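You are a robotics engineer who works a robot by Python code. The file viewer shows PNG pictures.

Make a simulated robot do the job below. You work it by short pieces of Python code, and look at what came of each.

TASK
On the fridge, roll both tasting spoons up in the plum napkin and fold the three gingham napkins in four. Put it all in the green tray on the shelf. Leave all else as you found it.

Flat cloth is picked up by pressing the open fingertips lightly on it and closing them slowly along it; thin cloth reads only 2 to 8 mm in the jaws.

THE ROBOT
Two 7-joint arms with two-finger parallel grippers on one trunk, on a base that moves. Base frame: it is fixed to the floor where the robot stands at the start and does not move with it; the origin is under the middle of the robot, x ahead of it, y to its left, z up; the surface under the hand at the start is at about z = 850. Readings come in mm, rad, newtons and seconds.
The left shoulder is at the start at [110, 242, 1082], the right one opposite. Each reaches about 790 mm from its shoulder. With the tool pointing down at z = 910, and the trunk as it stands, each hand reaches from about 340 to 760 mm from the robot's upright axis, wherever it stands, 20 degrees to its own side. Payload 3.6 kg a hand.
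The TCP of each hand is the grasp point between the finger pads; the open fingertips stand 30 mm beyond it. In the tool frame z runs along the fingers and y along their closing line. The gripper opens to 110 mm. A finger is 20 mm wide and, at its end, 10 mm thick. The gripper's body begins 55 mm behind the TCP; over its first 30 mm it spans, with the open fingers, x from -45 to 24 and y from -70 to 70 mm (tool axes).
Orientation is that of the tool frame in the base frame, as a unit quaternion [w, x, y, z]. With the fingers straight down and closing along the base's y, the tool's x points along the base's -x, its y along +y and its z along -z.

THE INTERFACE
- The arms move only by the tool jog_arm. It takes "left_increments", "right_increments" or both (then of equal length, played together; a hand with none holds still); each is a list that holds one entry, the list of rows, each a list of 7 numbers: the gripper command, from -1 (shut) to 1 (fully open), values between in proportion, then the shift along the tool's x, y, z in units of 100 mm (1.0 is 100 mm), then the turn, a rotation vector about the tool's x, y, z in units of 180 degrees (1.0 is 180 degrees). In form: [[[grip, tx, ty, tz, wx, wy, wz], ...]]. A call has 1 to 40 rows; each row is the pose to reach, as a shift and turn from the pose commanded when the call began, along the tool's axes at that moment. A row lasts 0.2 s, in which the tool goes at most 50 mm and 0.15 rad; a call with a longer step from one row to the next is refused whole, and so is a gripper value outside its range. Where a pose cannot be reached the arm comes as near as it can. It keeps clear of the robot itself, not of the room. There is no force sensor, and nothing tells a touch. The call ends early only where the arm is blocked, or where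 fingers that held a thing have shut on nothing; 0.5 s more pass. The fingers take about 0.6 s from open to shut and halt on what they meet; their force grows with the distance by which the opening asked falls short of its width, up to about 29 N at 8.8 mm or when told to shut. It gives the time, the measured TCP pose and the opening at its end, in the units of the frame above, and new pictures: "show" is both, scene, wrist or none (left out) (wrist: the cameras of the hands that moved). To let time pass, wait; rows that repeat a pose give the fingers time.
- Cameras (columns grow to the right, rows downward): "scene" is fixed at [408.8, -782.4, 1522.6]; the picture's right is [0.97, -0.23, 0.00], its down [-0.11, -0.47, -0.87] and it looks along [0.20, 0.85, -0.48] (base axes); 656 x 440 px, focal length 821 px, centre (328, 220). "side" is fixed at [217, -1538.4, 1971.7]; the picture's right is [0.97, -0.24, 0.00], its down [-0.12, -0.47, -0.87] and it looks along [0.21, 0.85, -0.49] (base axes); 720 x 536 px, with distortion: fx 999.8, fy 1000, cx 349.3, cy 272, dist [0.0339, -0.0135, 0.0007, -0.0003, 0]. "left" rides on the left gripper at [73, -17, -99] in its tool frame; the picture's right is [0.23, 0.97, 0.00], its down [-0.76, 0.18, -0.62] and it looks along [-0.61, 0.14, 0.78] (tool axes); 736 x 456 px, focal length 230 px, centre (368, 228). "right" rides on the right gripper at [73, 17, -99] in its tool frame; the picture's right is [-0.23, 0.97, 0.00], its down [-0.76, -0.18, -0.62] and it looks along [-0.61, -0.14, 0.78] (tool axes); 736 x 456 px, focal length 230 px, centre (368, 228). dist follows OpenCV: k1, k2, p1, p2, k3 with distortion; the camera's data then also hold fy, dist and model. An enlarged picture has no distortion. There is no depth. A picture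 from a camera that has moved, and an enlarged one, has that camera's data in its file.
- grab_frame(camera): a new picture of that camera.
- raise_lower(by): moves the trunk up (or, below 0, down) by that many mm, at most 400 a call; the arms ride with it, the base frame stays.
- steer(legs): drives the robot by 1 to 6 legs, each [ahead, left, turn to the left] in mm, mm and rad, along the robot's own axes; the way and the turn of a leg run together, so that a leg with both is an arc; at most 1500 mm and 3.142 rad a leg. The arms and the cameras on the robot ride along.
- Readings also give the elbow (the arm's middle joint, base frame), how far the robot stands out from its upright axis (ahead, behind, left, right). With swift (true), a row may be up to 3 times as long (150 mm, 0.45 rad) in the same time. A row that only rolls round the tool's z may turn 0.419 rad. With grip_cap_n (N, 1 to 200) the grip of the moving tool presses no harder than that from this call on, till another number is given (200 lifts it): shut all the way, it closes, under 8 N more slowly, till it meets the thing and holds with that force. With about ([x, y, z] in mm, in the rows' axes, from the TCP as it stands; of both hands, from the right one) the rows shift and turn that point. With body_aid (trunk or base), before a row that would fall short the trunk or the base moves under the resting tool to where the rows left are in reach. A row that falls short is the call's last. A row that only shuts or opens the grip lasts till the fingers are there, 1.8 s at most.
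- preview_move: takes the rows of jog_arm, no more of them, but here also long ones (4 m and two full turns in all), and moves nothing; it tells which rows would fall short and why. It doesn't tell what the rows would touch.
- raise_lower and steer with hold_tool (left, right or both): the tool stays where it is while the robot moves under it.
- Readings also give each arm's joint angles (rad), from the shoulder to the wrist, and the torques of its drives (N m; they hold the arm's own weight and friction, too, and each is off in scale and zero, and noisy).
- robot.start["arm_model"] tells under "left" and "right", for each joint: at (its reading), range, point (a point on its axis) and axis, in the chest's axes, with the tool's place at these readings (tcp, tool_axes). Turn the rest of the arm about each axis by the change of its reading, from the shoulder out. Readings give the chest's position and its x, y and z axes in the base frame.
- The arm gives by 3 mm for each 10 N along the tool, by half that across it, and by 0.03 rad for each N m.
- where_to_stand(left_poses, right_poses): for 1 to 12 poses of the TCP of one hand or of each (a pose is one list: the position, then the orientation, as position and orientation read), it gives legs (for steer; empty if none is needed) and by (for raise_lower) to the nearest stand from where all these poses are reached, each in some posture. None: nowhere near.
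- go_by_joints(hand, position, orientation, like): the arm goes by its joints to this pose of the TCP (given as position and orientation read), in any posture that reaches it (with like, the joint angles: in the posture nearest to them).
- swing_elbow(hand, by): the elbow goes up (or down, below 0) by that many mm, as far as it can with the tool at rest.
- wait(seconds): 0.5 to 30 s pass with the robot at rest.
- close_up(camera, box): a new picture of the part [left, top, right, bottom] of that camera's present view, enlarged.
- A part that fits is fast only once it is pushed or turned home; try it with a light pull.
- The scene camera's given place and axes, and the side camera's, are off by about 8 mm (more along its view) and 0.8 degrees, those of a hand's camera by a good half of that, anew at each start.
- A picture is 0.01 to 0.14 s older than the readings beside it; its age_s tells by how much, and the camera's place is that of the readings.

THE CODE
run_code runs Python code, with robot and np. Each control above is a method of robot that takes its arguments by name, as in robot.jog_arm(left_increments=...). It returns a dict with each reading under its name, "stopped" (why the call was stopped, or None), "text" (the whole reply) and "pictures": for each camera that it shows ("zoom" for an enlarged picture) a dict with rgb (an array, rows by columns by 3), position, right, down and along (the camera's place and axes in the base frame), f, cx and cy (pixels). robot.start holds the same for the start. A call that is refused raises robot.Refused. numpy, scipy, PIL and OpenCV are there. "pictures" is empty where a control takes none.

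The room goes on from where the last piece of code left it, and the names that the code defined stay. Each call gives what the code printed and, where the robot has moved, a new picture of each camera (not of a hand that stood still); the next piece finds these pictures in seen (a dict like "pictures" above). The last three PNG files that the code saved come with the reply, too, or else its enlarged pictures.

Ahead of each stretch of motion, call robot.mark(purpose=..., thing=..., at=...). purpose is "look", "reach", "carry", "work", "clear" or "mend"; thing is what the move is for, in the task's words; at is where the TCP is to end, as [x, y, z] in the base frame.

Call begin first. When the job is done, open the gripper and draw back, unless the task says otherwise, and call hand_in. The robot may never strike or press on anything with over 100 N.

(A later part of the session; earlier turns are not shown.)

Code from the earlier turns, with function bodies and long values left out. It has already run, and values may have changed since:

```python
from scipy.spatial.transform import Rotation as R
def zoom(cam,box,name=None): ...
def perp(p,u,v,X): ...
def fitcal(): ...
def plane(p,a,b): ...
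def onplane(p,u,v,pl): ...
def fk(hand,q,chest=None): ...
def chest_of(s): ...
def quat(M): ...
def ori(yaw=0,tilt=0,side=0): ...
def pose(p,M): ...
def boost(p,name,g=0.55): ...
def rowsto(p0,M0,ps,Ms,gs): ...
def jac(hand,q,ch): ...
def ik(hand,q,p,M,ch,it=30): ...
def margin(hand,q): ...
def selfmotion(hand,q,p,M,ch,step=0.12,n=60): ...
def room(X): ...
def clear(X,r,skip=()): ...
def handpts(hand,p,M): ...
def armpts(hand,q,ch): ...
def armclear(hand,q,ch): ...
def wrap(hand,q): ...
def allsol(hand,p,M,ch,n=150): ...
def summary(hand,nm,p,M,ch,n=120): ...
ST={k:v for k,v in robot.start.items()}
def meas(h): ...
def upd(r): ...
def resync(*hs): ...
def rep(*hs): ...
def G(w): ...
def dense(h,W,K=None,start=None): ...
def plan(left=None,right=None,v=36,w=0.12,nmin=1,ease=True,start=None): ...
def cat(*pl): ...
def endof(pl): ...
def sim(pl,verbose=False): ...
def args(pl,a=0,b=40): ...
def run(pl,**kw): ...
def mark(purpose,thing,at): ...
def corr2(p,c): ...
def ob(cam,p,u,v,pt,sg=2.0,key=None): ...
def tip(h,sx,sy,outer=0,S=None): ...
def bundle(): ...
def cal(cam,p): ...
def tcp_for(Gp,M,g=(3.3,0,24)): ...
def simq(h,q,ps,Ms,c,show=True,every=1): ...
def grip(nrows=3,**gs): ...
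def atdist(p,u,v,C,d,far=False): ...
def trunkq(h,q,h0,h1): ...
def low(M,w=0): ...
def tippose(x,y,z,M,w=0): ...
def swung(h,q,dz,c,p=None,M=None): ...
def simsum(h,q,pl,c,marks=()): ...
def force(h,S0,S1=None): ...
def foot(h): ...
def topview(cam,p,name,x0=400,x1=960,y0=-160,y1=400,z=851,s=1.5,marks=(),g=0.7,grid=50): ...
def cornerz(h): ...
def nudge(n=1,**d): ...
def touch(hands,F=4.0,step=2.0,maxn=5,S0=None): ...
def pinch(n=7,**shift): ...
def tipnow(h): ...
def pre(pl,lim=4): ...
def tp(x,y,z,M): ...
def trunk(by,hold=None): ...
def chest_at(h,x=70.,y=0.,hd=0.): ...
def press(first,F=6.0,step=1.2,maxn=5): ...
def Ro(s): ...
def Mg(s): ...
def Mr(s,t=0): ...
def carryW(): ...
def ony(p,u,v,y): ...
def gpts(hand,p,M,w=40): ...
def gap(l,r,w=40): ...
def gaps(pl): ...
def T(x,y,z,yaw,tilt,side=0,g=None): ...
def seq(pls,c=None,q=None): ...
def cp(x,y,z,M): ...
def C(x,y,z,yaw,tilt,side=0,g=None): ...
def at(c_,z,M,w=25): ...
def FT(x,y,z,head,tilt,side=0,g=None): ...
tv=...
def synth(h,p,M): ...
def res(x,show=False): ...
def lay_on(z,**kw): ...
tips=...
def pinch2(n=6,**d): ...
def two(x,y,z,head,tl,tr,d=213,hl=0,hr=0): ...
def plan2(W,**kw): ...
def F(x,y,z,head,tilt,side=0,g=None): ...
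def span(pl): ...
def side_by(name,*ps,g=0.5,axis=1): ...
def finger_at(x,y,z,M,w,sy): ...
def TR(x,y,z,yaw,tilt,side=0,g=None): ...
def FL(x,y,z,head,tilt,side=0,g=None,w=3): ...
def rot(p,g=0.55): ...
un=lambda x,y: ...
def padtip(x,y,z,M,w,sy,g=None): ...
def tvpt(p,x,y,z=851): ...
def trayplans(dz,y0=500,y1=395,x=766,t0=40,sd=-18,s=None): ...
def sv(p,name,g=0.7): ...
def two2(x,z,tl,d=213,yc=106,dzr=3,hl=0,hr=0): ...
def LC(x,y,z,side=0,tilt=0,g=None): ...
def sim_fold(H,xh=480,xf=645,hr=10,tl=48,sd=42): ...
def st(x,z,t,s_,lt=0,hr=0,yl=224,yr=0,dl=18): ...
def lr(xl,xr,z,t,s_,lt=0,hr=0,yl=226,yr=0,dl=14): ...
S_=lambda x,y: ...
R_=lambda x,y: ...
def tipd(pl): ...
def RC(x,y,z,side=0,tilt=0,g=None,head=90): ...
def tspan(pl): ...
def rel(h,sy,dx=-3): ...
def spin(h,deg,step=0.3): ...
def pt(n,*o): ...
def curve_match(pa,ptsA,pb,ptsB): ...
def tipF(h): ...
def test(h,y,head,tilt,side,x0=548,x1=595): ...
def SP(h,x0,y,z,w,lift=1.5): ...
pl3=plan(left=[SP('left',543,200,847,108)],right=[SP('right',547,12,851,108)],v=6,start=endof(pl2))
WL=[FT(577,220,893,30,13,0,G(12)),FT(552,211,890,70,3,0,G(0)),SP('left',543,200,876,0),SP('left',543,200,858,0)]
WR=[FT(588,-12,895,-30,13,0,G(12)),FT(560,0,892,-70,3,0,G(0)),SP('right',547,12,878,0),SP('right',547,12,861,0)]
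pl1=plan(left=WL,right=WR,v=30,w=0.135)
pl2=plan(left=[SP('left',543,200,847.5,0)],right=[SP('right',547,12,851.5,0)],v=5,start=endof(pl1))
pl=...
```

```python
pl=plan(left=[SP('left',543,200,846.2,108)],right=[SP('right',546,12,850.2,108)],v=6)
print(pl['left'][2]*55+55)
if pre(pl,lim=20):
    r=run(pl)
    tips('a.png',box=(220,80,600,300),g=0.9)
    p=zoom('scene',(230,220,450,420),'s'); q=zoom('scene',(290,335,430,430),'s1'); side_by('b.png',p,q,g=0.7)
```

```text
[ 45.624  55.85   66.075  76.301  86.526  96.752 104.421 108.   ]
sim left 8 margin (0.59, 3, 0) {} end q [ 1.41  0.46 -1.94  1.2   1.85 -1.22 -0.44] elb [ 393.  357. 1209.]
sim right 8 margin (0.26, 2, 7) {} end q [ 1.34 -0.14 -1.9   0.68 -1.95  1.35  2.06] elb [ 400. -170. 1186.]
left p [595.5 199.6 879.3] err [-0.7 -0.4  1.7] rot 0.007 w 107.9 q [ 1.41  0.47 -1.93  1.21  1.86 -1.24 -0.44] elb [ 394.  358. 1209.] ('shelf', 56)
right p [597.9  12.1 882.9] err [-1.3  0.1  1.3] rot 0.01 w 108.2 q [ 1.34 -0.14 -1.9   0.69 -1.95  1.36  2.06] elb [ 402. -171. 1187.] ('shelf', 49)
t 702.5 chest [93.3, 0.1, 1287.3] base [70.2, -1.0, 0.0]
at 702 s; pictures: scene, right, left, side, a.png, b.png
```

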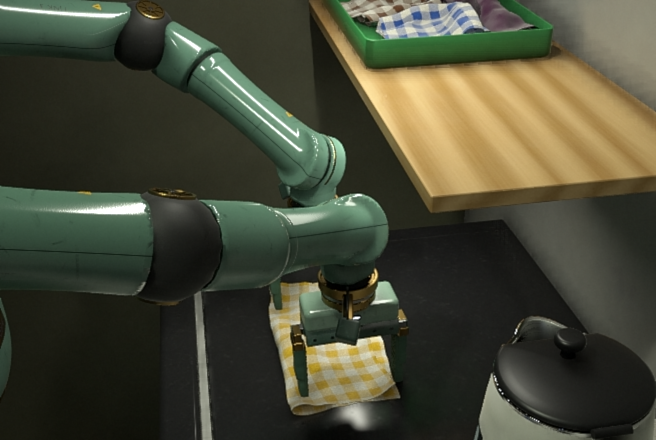

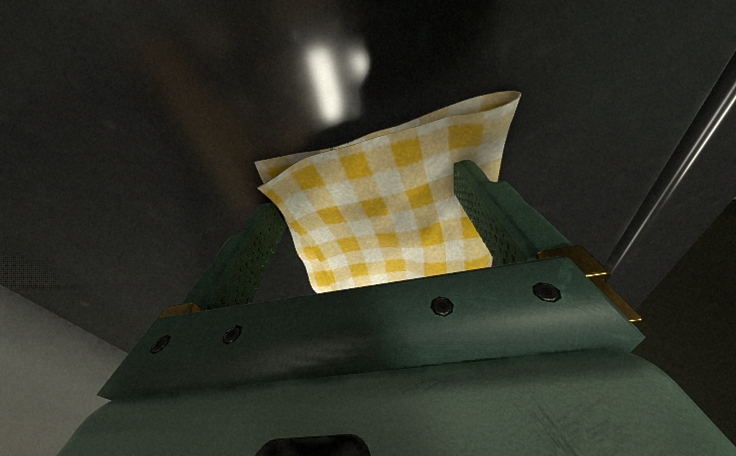

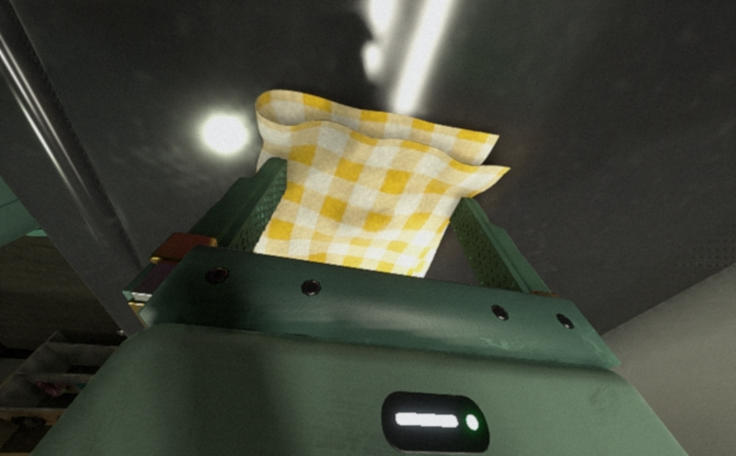

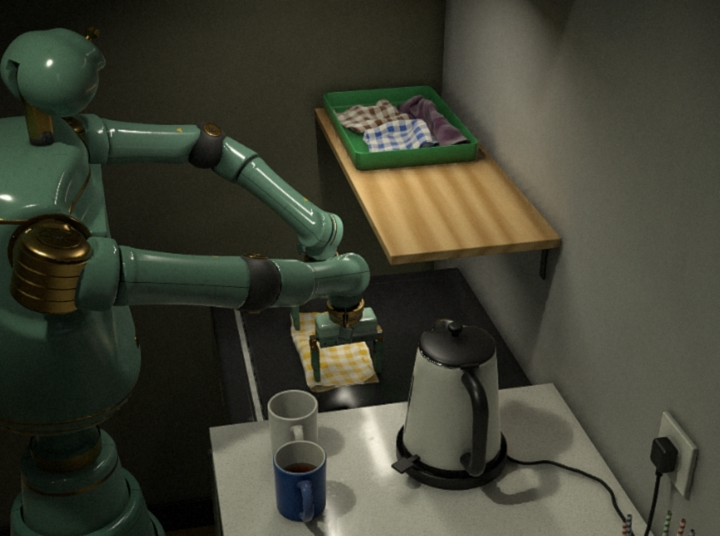

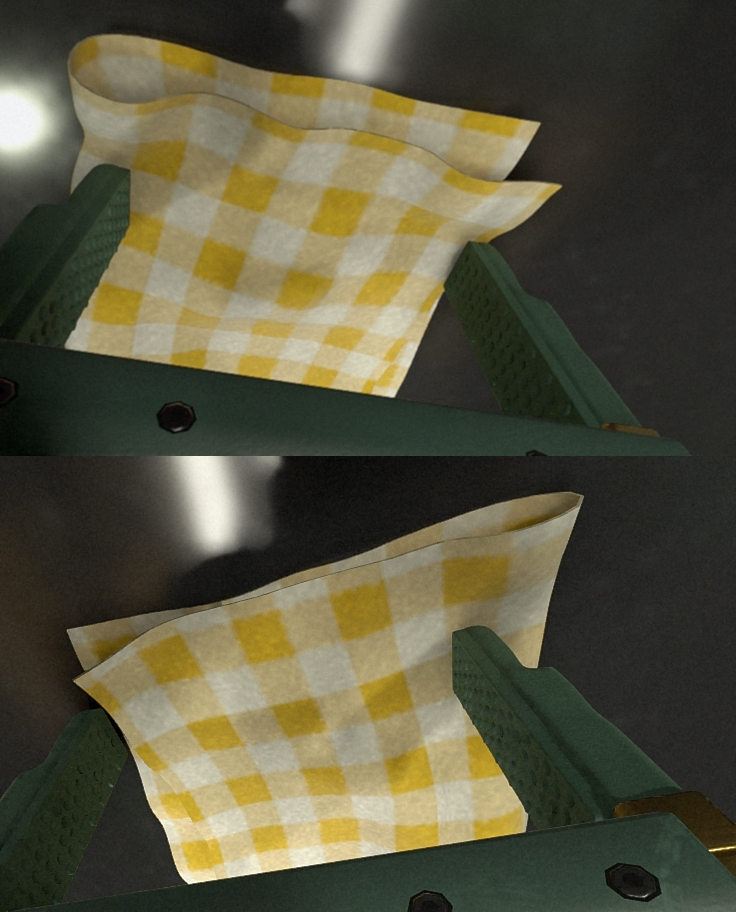

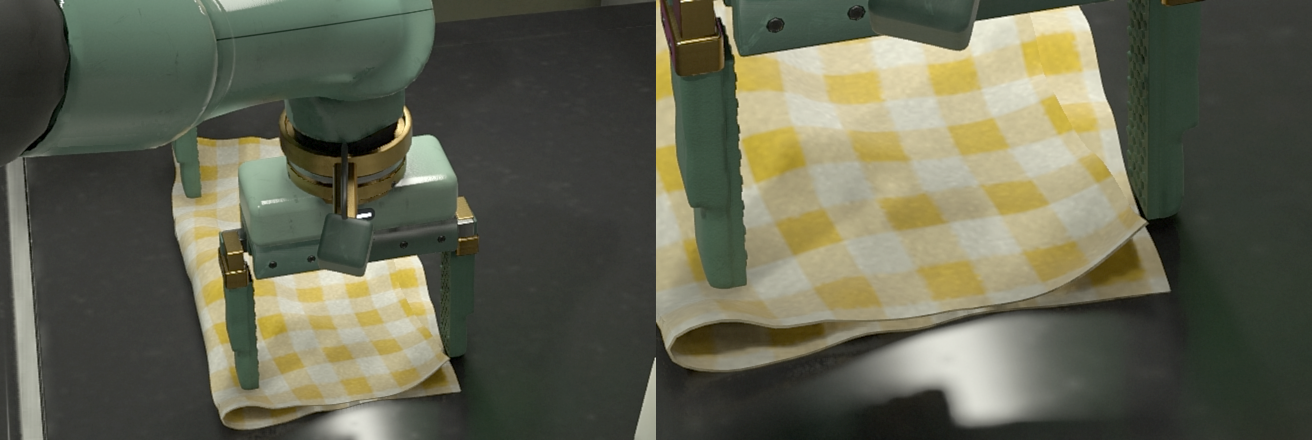

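```python
M0=F(0,0,0,-1.5,30,0)[1]; M1=F(0,0,0,-1.5,30,27)[1]
d=M1@M0.T@np.array([1,0,0.]); print('ridge',d.round(2),np.degrees(np.arctan2(d[1],d[0])).round(1)); print('finger dir',M1[:,2].round(2),'rotvec',np.degrees(R.from_matrix(M1@M0.T).as_rotvec()).round(1))
import re
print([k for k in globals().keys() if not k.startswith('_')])
```

```text
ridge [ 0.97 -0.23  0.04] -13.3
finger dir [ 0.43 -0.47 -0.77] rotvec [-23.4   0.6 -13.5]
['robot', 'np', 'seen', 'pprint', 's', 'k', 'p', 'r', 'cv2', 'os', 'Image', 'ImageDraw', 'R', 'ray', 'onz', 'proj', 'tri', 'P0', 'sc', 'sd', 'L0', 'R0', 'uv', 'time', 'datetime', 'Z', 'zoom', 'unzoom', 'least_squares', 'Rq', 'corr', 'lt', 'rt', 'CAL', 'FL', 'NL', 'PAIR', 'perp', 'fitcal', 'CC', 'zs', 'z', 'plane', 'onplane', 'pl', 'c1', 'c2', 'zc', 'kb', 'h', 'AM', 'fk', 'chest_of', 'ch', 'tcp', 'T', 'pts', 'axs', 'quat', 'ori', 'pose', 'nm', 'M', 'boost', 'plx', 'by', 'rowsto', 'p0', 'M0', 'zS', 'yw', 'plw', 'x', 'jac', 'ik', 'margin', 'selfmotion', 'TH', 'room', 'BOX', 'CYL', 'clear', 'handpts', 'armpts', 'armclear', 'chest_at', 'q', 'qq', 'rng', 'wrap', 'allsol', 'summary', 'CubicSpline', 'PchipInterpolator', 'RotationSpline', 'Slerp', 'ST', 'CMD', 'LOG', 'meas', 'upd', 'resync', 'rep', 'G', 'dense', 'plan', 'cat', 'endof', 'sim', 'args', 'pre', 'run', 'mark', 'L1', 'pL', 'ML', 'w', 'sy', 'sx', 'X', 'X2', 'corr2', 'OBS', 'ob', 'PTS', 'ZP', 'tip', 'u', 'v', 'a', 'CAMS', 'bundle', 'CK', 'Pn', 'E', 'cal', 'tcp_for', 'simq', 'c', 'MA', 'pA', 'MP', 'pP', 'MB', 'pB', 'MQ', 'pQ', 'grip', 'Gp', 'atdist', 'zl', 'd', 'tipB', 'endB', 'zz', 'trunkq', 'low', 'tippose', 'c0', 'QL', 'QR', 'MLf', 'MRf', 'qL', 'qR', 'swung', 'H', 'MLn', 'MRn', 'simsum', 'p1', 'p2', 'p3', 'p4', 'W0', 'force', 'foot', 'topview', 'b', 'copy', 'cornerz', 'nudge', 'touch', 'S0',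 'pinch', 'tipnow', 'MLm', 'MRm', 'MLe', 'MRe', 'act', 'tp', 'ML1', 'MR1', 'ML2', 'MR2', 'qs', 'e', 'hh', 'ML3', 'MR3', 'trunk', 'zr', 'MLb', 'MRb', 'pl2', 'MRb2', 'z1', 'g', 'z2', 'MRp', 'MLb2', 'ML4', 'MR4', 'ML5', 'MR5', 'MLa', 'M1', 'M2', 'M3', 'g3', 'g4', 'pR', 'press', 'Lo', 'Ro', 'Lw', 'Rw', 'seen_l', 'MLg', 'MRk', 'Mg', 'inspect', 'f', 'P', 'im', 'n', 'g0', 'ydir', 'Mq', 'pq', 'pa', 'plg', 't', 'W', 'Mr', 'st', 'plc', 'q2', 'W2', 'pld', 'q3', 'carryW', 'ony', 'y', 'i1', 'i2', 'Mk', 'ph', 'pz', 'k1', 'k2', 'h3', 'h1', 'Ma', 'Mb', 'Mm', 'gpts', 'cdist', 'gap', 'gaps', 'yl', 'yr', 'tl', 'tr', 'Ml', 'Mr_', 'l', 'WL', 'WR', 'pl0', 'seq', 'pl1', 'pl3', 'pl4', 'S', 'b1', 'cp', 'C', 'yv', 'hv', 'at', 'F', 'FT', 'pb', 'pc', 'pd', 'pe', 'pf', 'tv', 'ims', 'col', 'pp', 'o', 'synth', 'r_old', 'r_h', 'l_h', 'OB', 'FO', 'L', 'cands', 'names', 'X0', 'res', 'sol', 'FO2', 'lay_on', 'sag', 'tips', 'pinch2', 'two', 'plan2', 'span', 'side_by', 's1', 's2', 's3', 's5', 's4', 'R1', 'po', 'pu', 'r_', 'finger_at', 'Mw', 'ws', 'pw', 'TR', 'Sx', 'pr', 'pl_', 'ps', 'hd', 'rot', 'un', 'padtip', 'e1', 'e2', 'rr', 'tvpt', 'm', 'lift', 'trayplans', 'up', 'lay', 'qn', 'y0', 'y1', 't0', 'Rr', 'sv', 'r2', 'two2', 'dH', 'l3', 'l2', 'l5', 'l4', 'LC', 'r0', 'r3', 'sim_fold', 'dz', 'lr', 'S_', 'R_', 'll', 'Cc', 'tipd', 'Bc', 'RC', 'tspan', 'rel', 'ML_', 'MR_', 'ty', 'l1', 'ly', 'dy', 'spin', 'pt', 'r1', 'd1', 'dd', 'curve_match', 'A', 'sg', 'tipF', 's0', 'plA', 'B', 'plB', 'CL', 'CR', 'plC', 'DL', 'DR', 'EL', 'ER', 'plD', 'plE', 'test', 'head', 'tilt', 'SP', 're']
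at 702 s; pictures: none, as the robot has not moved
```

```python
WR=[SP('right',545,10,880,108),FT(568,-30,965,-68,8,0,G(90)),FT(540,-100,1085,-32,22,0,G(80)),FT(535,-160,1190,-2,31,0,G(80)),FT(535,-185,1235,10,34,0,G(80))]
WL=[SP('left',542,200,877,108),FT(585,205,915,72,6,0,G(100)),F(578,180,930,40,17,0,G(88)),F(578,130,928,10,27,0,G(78)),F(578,108,915,-1.5,30,0,G(76))]
pl=plan(left=WL,right=WR,v=40,w=0.13); print(gaps(pl))
if gaps(pl)>30 and pre(pl,lim=25):
    mark('reach','yellow gingham napkin',list(F(578,108,845,-1.5,30)[0]))
    r=run(pl)
    tv(480,700,-70,290,s=2.0,name='a.png',g=1.0)
    p=zoom('scene',(230,220,450,420),'s'); sv(p,'b.png')
```

```text
83.1
sim left 19 margin (0.56, 3, 18) {'shelf': (22, 3)} end q [ 1.53  0.46 -2.01  1.77  1.12 -1.27 -1.16] elb [ 401.  357. 1242.]
sim right 19 margin (0.3, 2, 0) {'shelf': (11, 2)} end q [ 2.46  0.85 -2.05  2.18 -1.97  1.35  0.76] elb [ 276. -460. 1440.]
NOT RUN
at 702 s; pictures: scene, side
```

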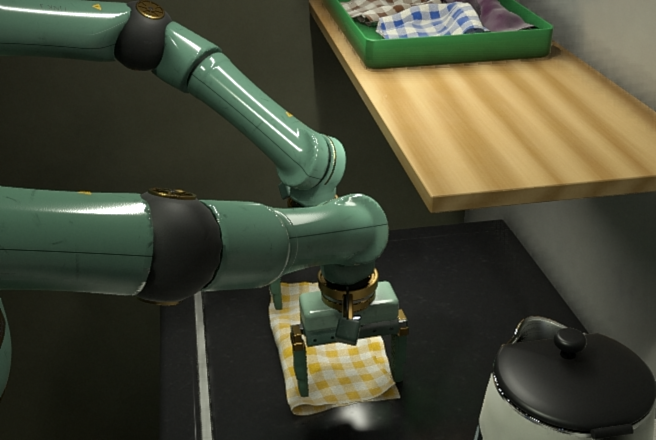

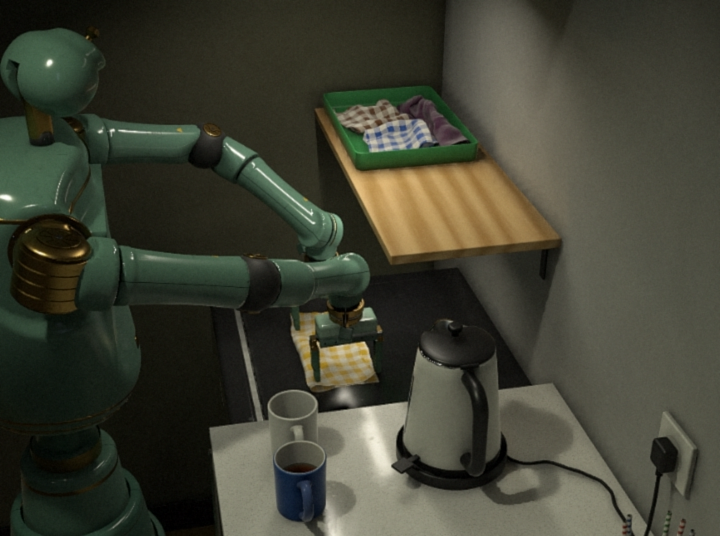

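```python
WR=[SP('right',545,10,870,108,9),FT(556,-30,960,-66,12,-8,G(90)),FT(535,-100,1085,-32,24,0,G(80)),FT(532,-160,1190,-2,31,0,G(80)),FT(535,-185,1235,10,34,0,G(80))]
WL=[SP('left',542,200,868,108,9),FT(580,205,908,70,10,8,G(100)),F(574,180,925,40,20,4,G(88)),F(578,130,925,10,28,0,G(78)),F(578,108,915,-1.5,30,0,G(76))]
print(WR[0][1][:,2].round(2),WR[1][1][:,2].round(2),WL[0][1][:,2].round(2),WL[1][1][:,2].round(2))
pl=plan(left=WL,right=WR,v=40,w=0.13); print(gaps(pl))
ok=gaps(pl)>30 and pre(pl,lim=30)
```

```text
[ 0.16  0.   -0.99] [ 0.21 -0.13 -0.97] [ 0.16  0.   -0.99] [ 0.19  0.11 -0.98]
78.7
sim left 18 margin (0.49, 3, 17) {} end q [ 1.59  0.44 -2.08  1.77  1.13 -1.22 -1.13] elb [ 405.  351. 1255.]
sim right 18 margin (0.33, 4, 15) {} end q [ 2.52  0.83 -2.12  2.18 -1.93  1.29  0.78] elb [ 271. -456. 1452.]
at 702 s; pictures: scene, side
```

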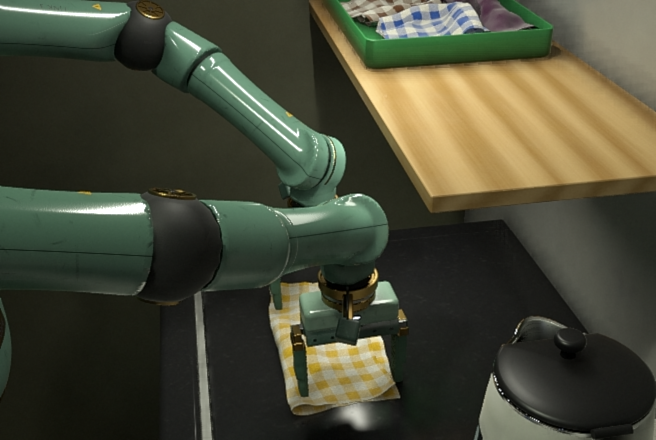

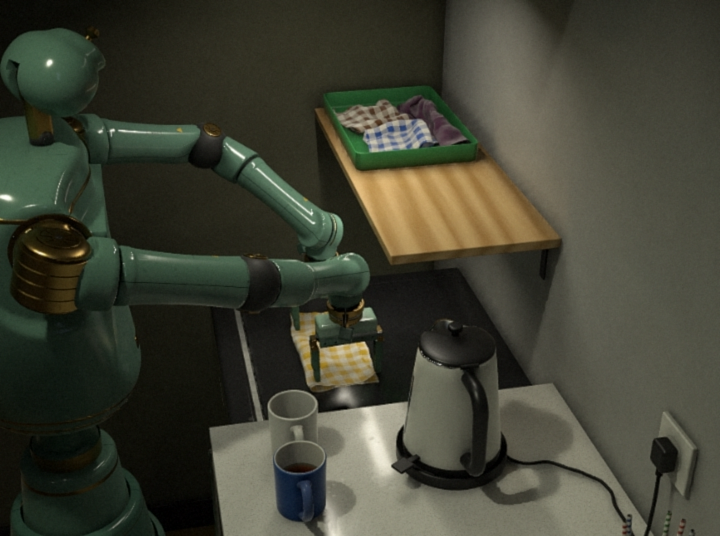

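```python
if ok:
    mark('reach','yellow gingham napkin',list(F(578,108,845,-1.5,30)[0]))
    r=run(pl)
    tv(480,700,-70,290,s=2.0,name='a.png',g=1.0)
    p=zoom('scene',(230,220,450,420),'s'); sv(p,'b.png')
```

```text
left p [570.6 107.9 946.5] err [-1.1 -0.3  0.5] rot 0.003 w 75.9 q [ 1.6   0.43 -2.09  1.78  1.13 -1.22 -1.11] elb [ 406.  350. 1258.] ('shelf', 79)
right p [ 518.2 -187.8 1259.9] err [-0.3  0.1  0. ] rot 0.001 w 81.5 q [ 2.52  0.83 -2.12  2.18 -1.93  1.3   0.78] elb [ 271. -456. 1452.] ('kettle', 185)
t 706.6 chest [93.8, 0.0, 1287.3] base [70.2, -1.0, 0.0]
at 707 s; pictures: scene, right, left, side, a.png, b.png
```

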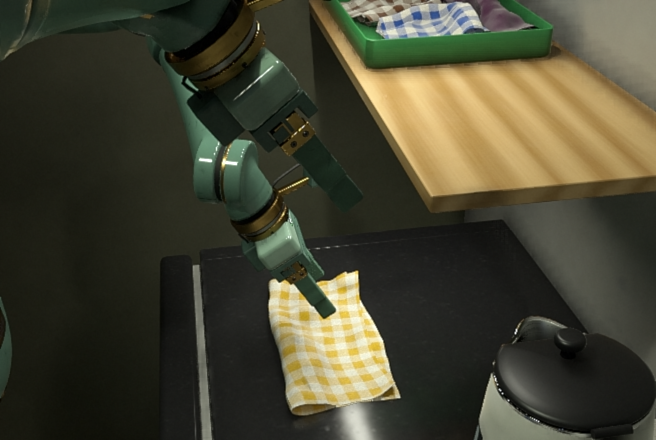

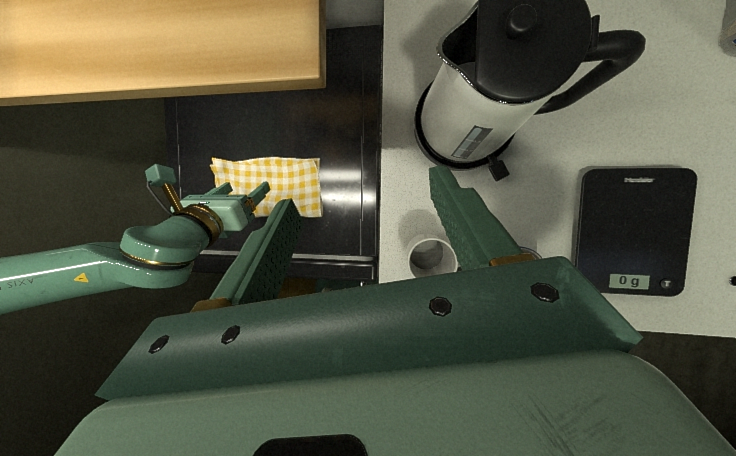

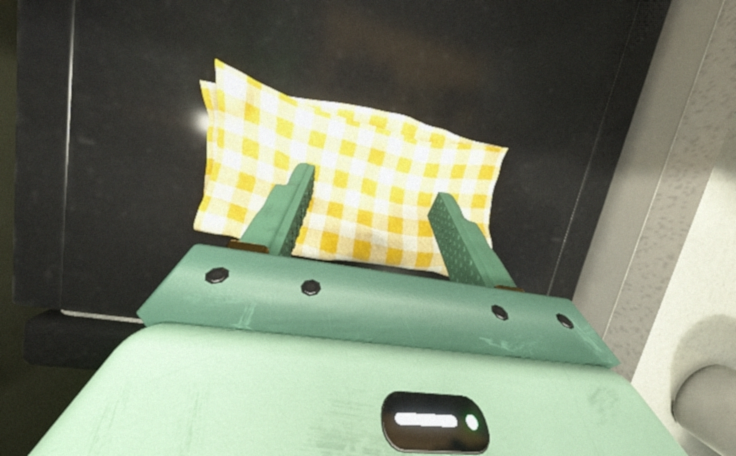

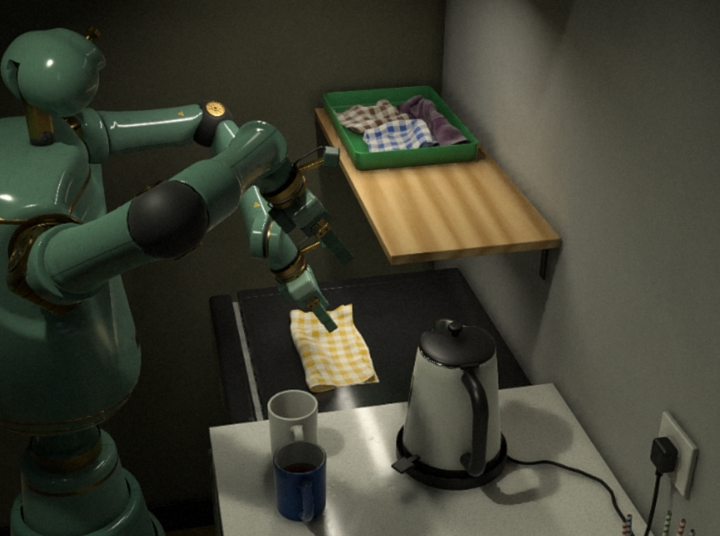

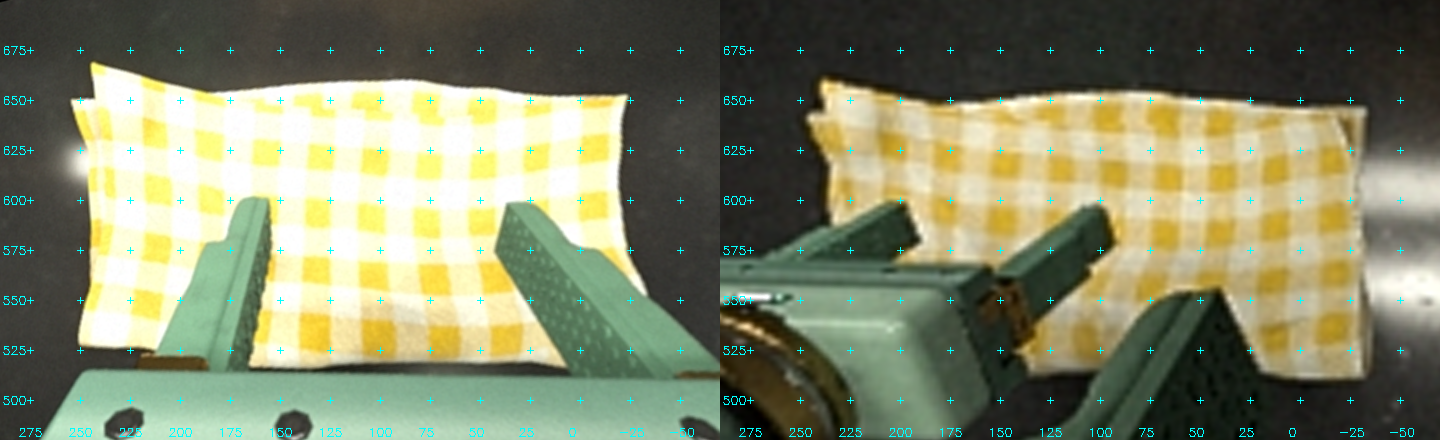

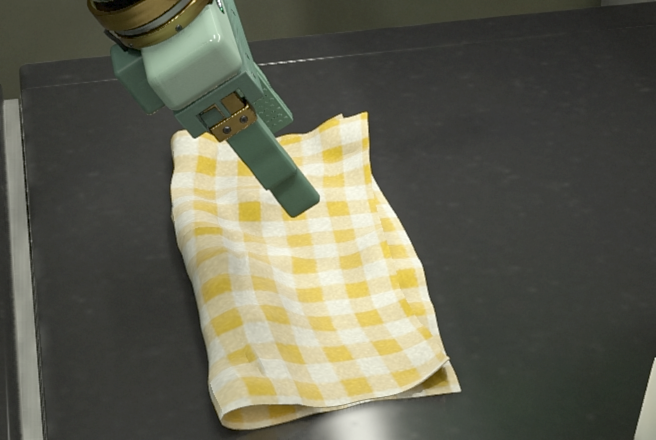

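```python
xc,yc=580,109.5
d=plan(left=[F(xc,yc,864,-1.5,30,0,G(76))],v=24)
d2=plan(left=[F(xc,yc,844.5,-1.5,30,0,G(76))],v=8,start=endof(d))
ws=[68,60,52,44,36,28,21,14,7,0,0]
p,M,_=F(xc,yc,844.5,-1.5,30)
cl={'left':(np.array([p+[0.05*(i+1),0,0.06*i] for i in range(len(ws))]),np.array([M]*len(ws)),np.array([G(w) for w in ws]))}
pl=cat(d,d2,cl)
if pre(pl,lim=25):
    r=run(pl)
    tv(480,700,-70,290,s=2.0,name='a.png',g=1.0)
    p=zoom('scene',(250,240,430,420),'s'); q=zoom('left',(230,60,530,270),'l'); side_by('b.png',p,q,g=0.9)
```

```text
sim left 19 margin (0.44, 3, 7) {} end q [ 1.44  0.38 -2.12  1.6   0.97 -1.1  -1.13] elb [ 403.  334. 1211.]
left p [573.6 108.4 877.9] err [-0.6 -1.3  1.8] rot 0.007 w 3.3 q [ 1.44  0.38 -2.12  1.61  0.96 -1.12 -1.12] elb [ 403.  334. 1211.] ('fridge', 58)
t 717.1 chest [93.4, -0.2, 1287.4] base [70.3, -1.0, 0.0]
at 717 s; pictures: scene, left, side, a.png, b.png
```

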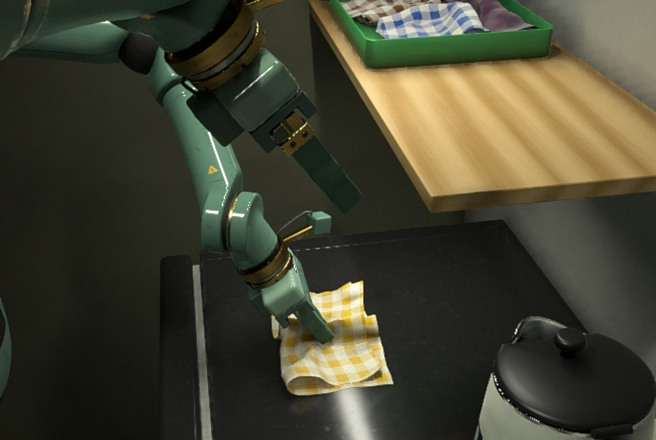

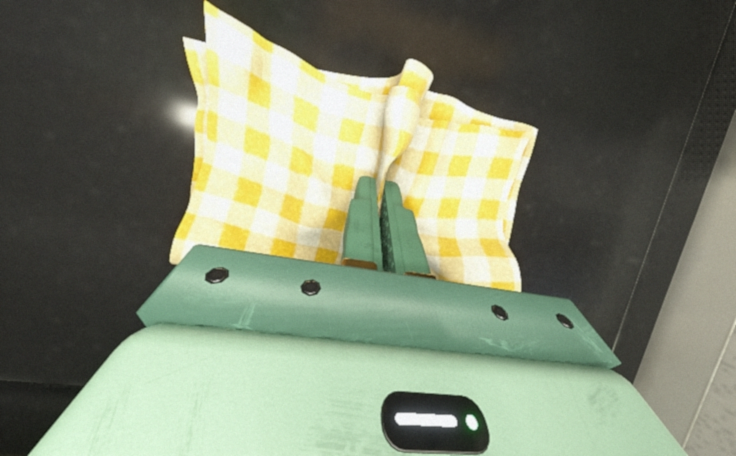

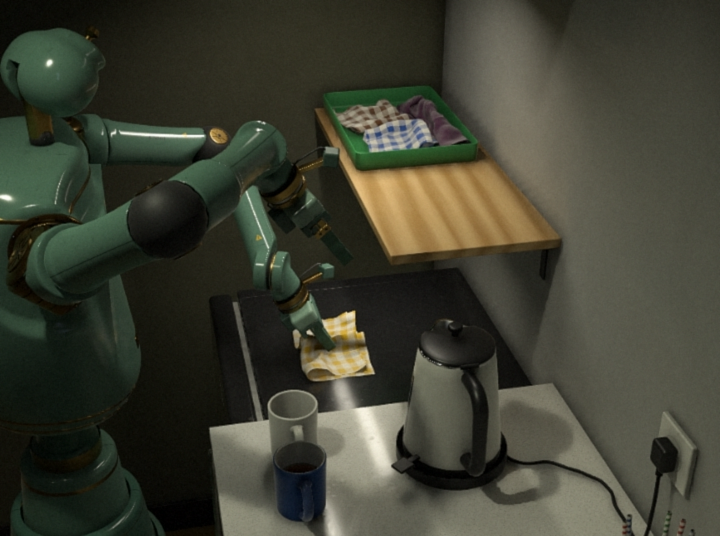

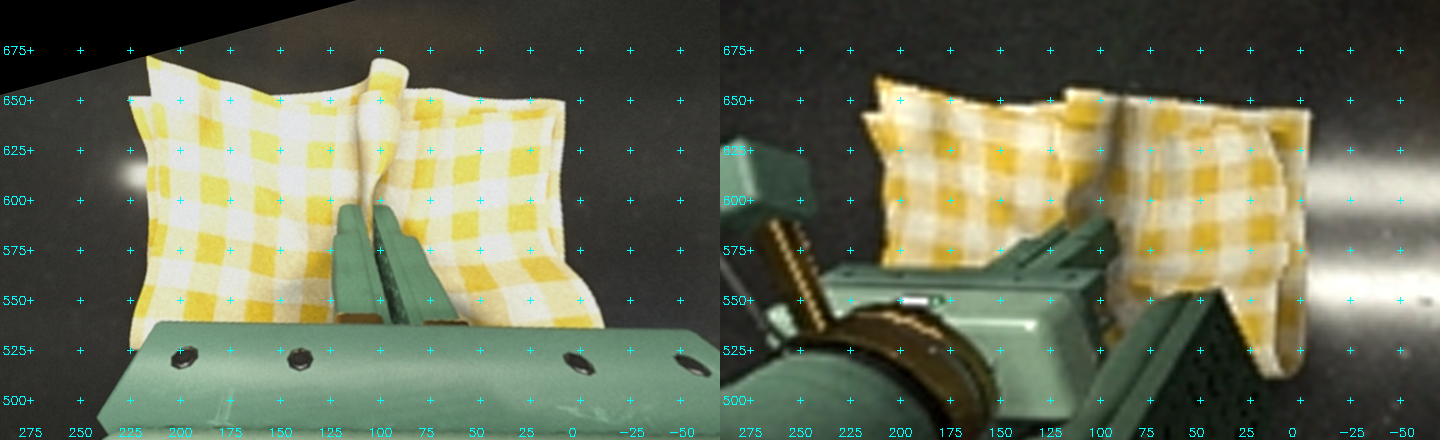

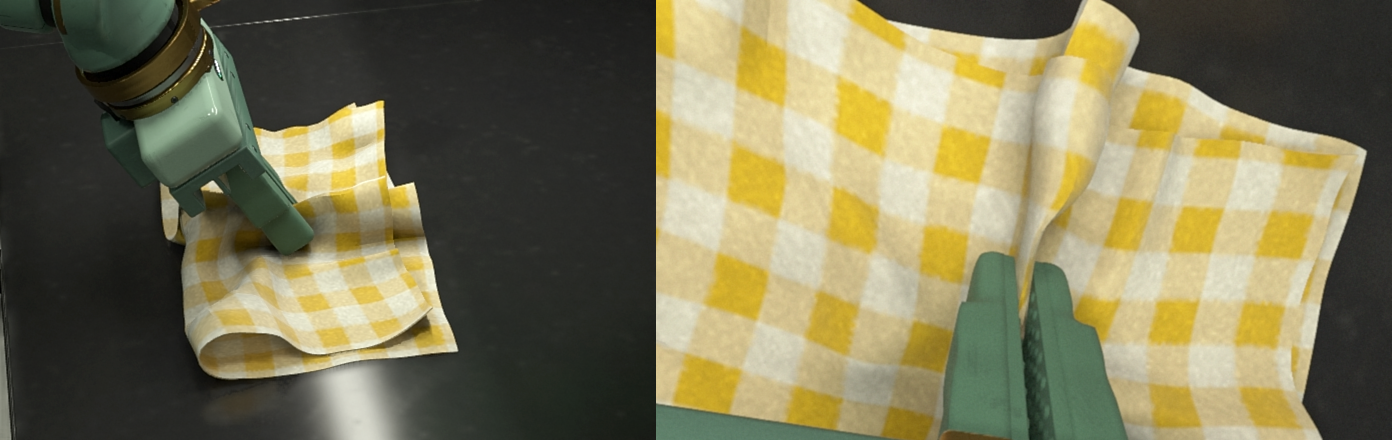

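```python
pl=plan(left=[F(579,109,880,-1.5,30,0,-1),F(572,108,950,-1.5,30,0,-1),F(568,104,985,-1.5,30,0,-1)],v=20)
if pre(pl,lim=20):
    mark('work','fold the yellow gingham napkin',list(F(568,104,985,-1.5,30)[0]))
    r=run(pl)
    p=zoom('scene',(230,190,430,390),'s'); q=zoom('side',(260,235,410,385),'s2'); side_by('a.png',p,q,g=0.7)
    p=zoom('right',(190,110,340,240),'r'); q=zoom('left',(270,100,490,260),'l'); side_by('b.png',p,q,g=0.9)
```

```text
sim left 9 margin (0.45, 3, 0) {} end q [ 1.75  0.47 -2.05  1.92  1.3  -1.31 -1.11] elb [ 402.  361. 1304.]
left p [ 560.4  103.5 1017.1] err [-1.3 -0.7  1.1] rot 0.006 w 3.0 q [ 1.76  0.47 -2.05  1.93  1.3  -1.32 -1.09] elb [ 403.  360. 1305.] ('shelf', 47)
t 719.2 chest [93.9, -0.1, 1286.1] base [70.3, -1.0, 0.0]
at 720 s; pictures: scene, left, side, a.png, b.png
```

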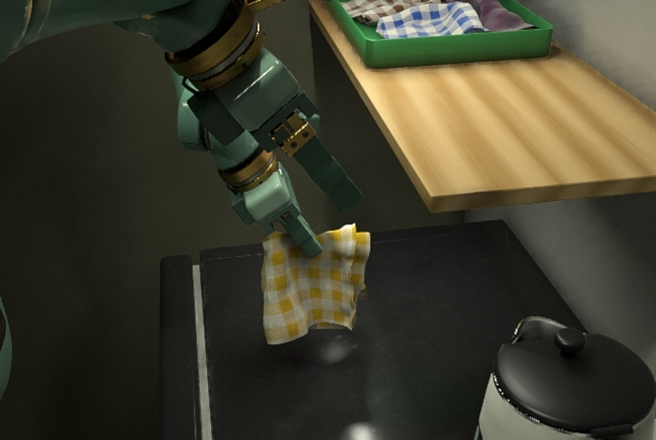

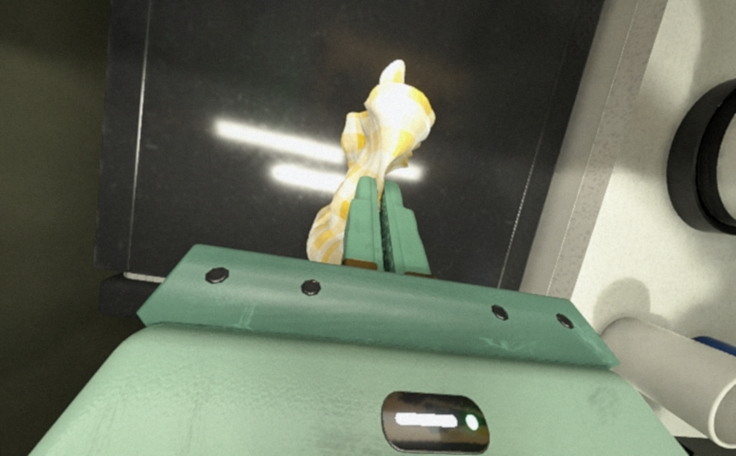

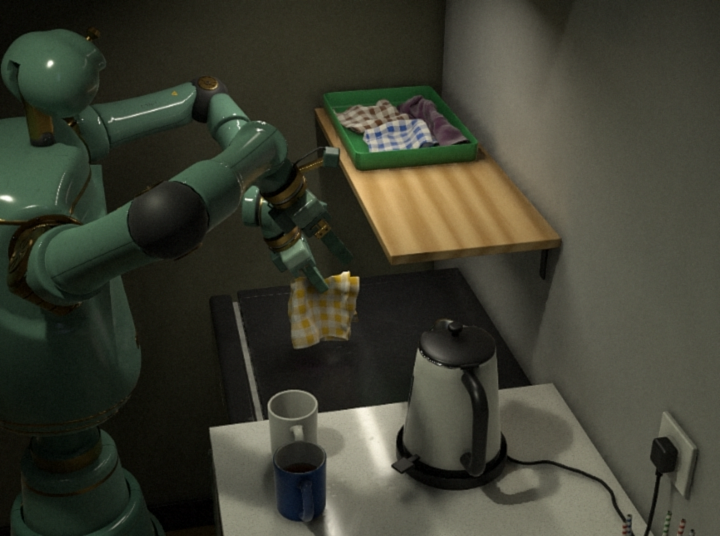

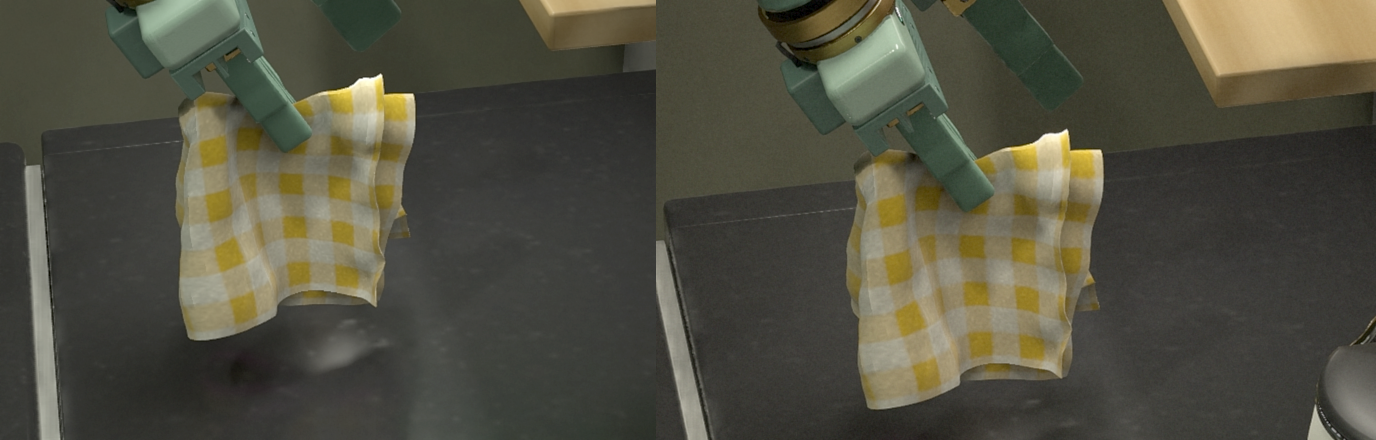

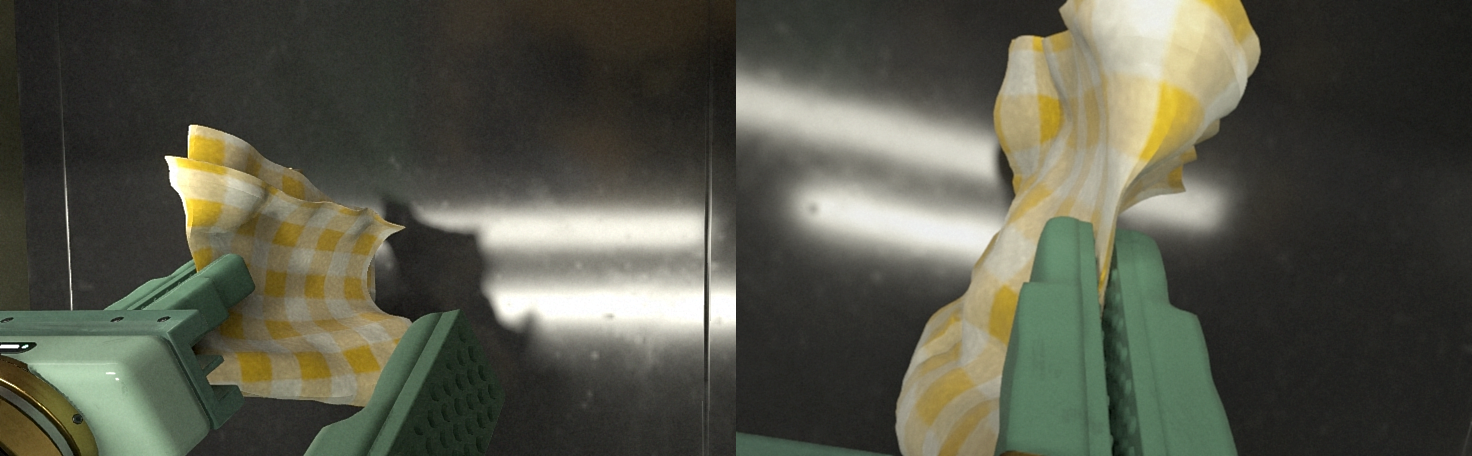

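```python
def FX(x,y,z,head,tilt,lean,g=None,lowest=False,w=3):
    """F pose leaned about the horizontal crease line (fingers point toward -y for lean>0)"""
    M0=F(0,0,0,head,tilt)[1]; ax=np.array([np.cos(np.radians(head)),np.sin(np.radians(head)),0])
    M=R.from_rotvec(-np.radians(lean)*ax).as_matrix()@M0
    p=np.array([x,y,z],float)-M@[-10,0,30]
    if lowest: p[2]=z-low(M,w)
    return (p,M,g)
W=[FX(570,96,982,-1.5,30,15),FX(571,112,964,-1.5,30,25),FX(572,150,938,-1.5,30,29),FX(573,190,898,-1.5,30,30),FX(574,220,866,-1.5,30,30),FX(574,232,850,-1.5,30,30,lowest=True)]
print(W[-1][1][:,2].round(2), (W[-1][0]+W[-1][1]@[-10,0,30]).round(1))
pl=plan(left=W,v=22,w=0.11)
X,rr=handpts('left',W[-1][0],W[-1][1]); print('lowest hand part',(X[:,2]-rr).min().round(1), gpts('left',W[-1][0],W[-1][1],3)[:,2].min().round(1))
ok=pre(pl,lim=10)
```

```text
[ 0.49 -0.45 -0.75] [574.  232.  855.8]
lowest hand part 874.8 848.0
sim left 13 margin (0.45, 3, 12) {'shelf': (44, 0), 'fridge': (27, 12)} end q [ 1.4   0.91 -2.12  1.63  0.87 -0.18 -1.67] elb [ 314.  473. 1220.]
at 720 s; pictures: scene, side
```

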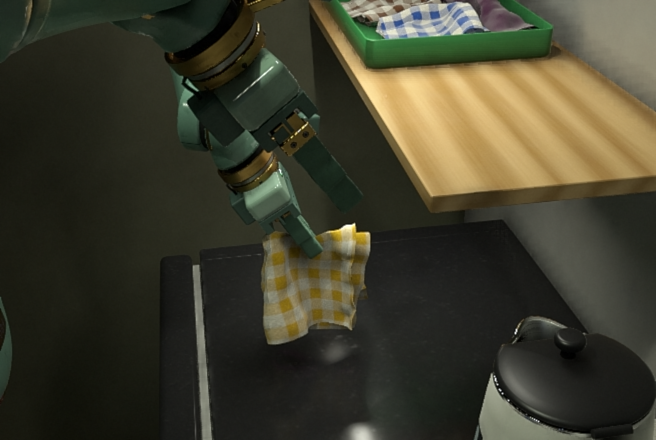

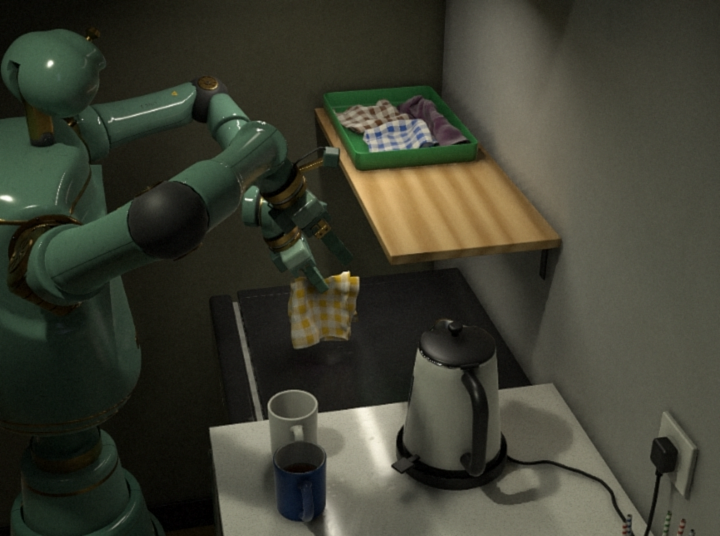

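```python
W=[FX(570,96,982,-1.5,30,15),FX(571,112,964,-1.5,30,24),FX(572,150,938,-1.5,30,27),FX(573,190,898,-1.5,30,27),FX(574,220,866,-1.5,30,27),FX(574,232,850.5,-1.5,30,27,lowest=True)]
pl=plan(left=W,v=22,w=0.11)
q=simq('left',np.array(ST['left_joint angles']),pl['left'][0],pl['left'][1],chest_of(ST),True,2)
if pre(pl,lim=10):
    mark('work','fold the yellow gingham napkin',list(W[-1][0]))
    r=run(pl)
    tv(480,700,60,330,s=2.4,name='a.png',g=1.0)
    p=zoom('scene',(250,230,410,370),'s'); q=zoom('side',(270,270,400,384),'s2'); side_by('b.png',p,q,g=0.7)
```

```text
[ 562.  104. 1016.] True [ 1.74  0.51 -2.04  1.93  1.27 -1.26 -1.12] [ 398.  371. 1300.] ('shelf', 44)
[ 564.  104. 1012.] True [ 1.66  0.63 -1.98  1.95  1.13 -1.04 -1.18] [ 381.  404. 1279.] ('shelf', 47)
[565. 135. 985.] True [ 1.55  0.78 -1.96  1.93  0.98 -0.76 -1.29] [ 351.  443. 1251.] ('shelf', 68)
[566. 170. 961.] True [ 1.5   0.86 -1.98  1.88  0.93 -0.61 -1.4 ] [ 332.  461. 1242.] ('wallL', 62)
[567. 200. 930.] True [ 1.45  0.9  -2.01  1.8   0.89 -0.48 -1.49] [ 322.  469. 1232.] ('wallL', 54)
[568. 229. 899.] True [ 1.41  0.91 -2.05  1.71  0.85 -0.35 -1.58] [ 316.  472. 1222.] ('fridge', 47)
[568. 246. 883.] True [ 1.39  0.91 -2.09  1.65  0.85 -0.27 -1.63] [ 314.  473. 1218.] ('fridge', 31)
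sim left 13 margin (0.48, 3, 12) {'shelf': (44, 0), 'fridge': (31, 12)} end q [ 1.39  0.91 -2.09  1.65  0.85 -0.27 -1.63] elb [ 314.  473. 1218.]
left p [567.9 246.1 884.4] err [-0.1 -0.1  1.1] rot 0.002 w 3.0 q [ 1.39  0.92 -2.08  1.66  0.84 -0.28 -1.62] elb [ 313.  474. 1218.] ('fridge', 33)
t 723.3 chest [93.9, 0.1, 1286.1] base [70.2, -1.0, 0.0]
at 723 s; pictures: scene, left, side, a.png, b.png
```

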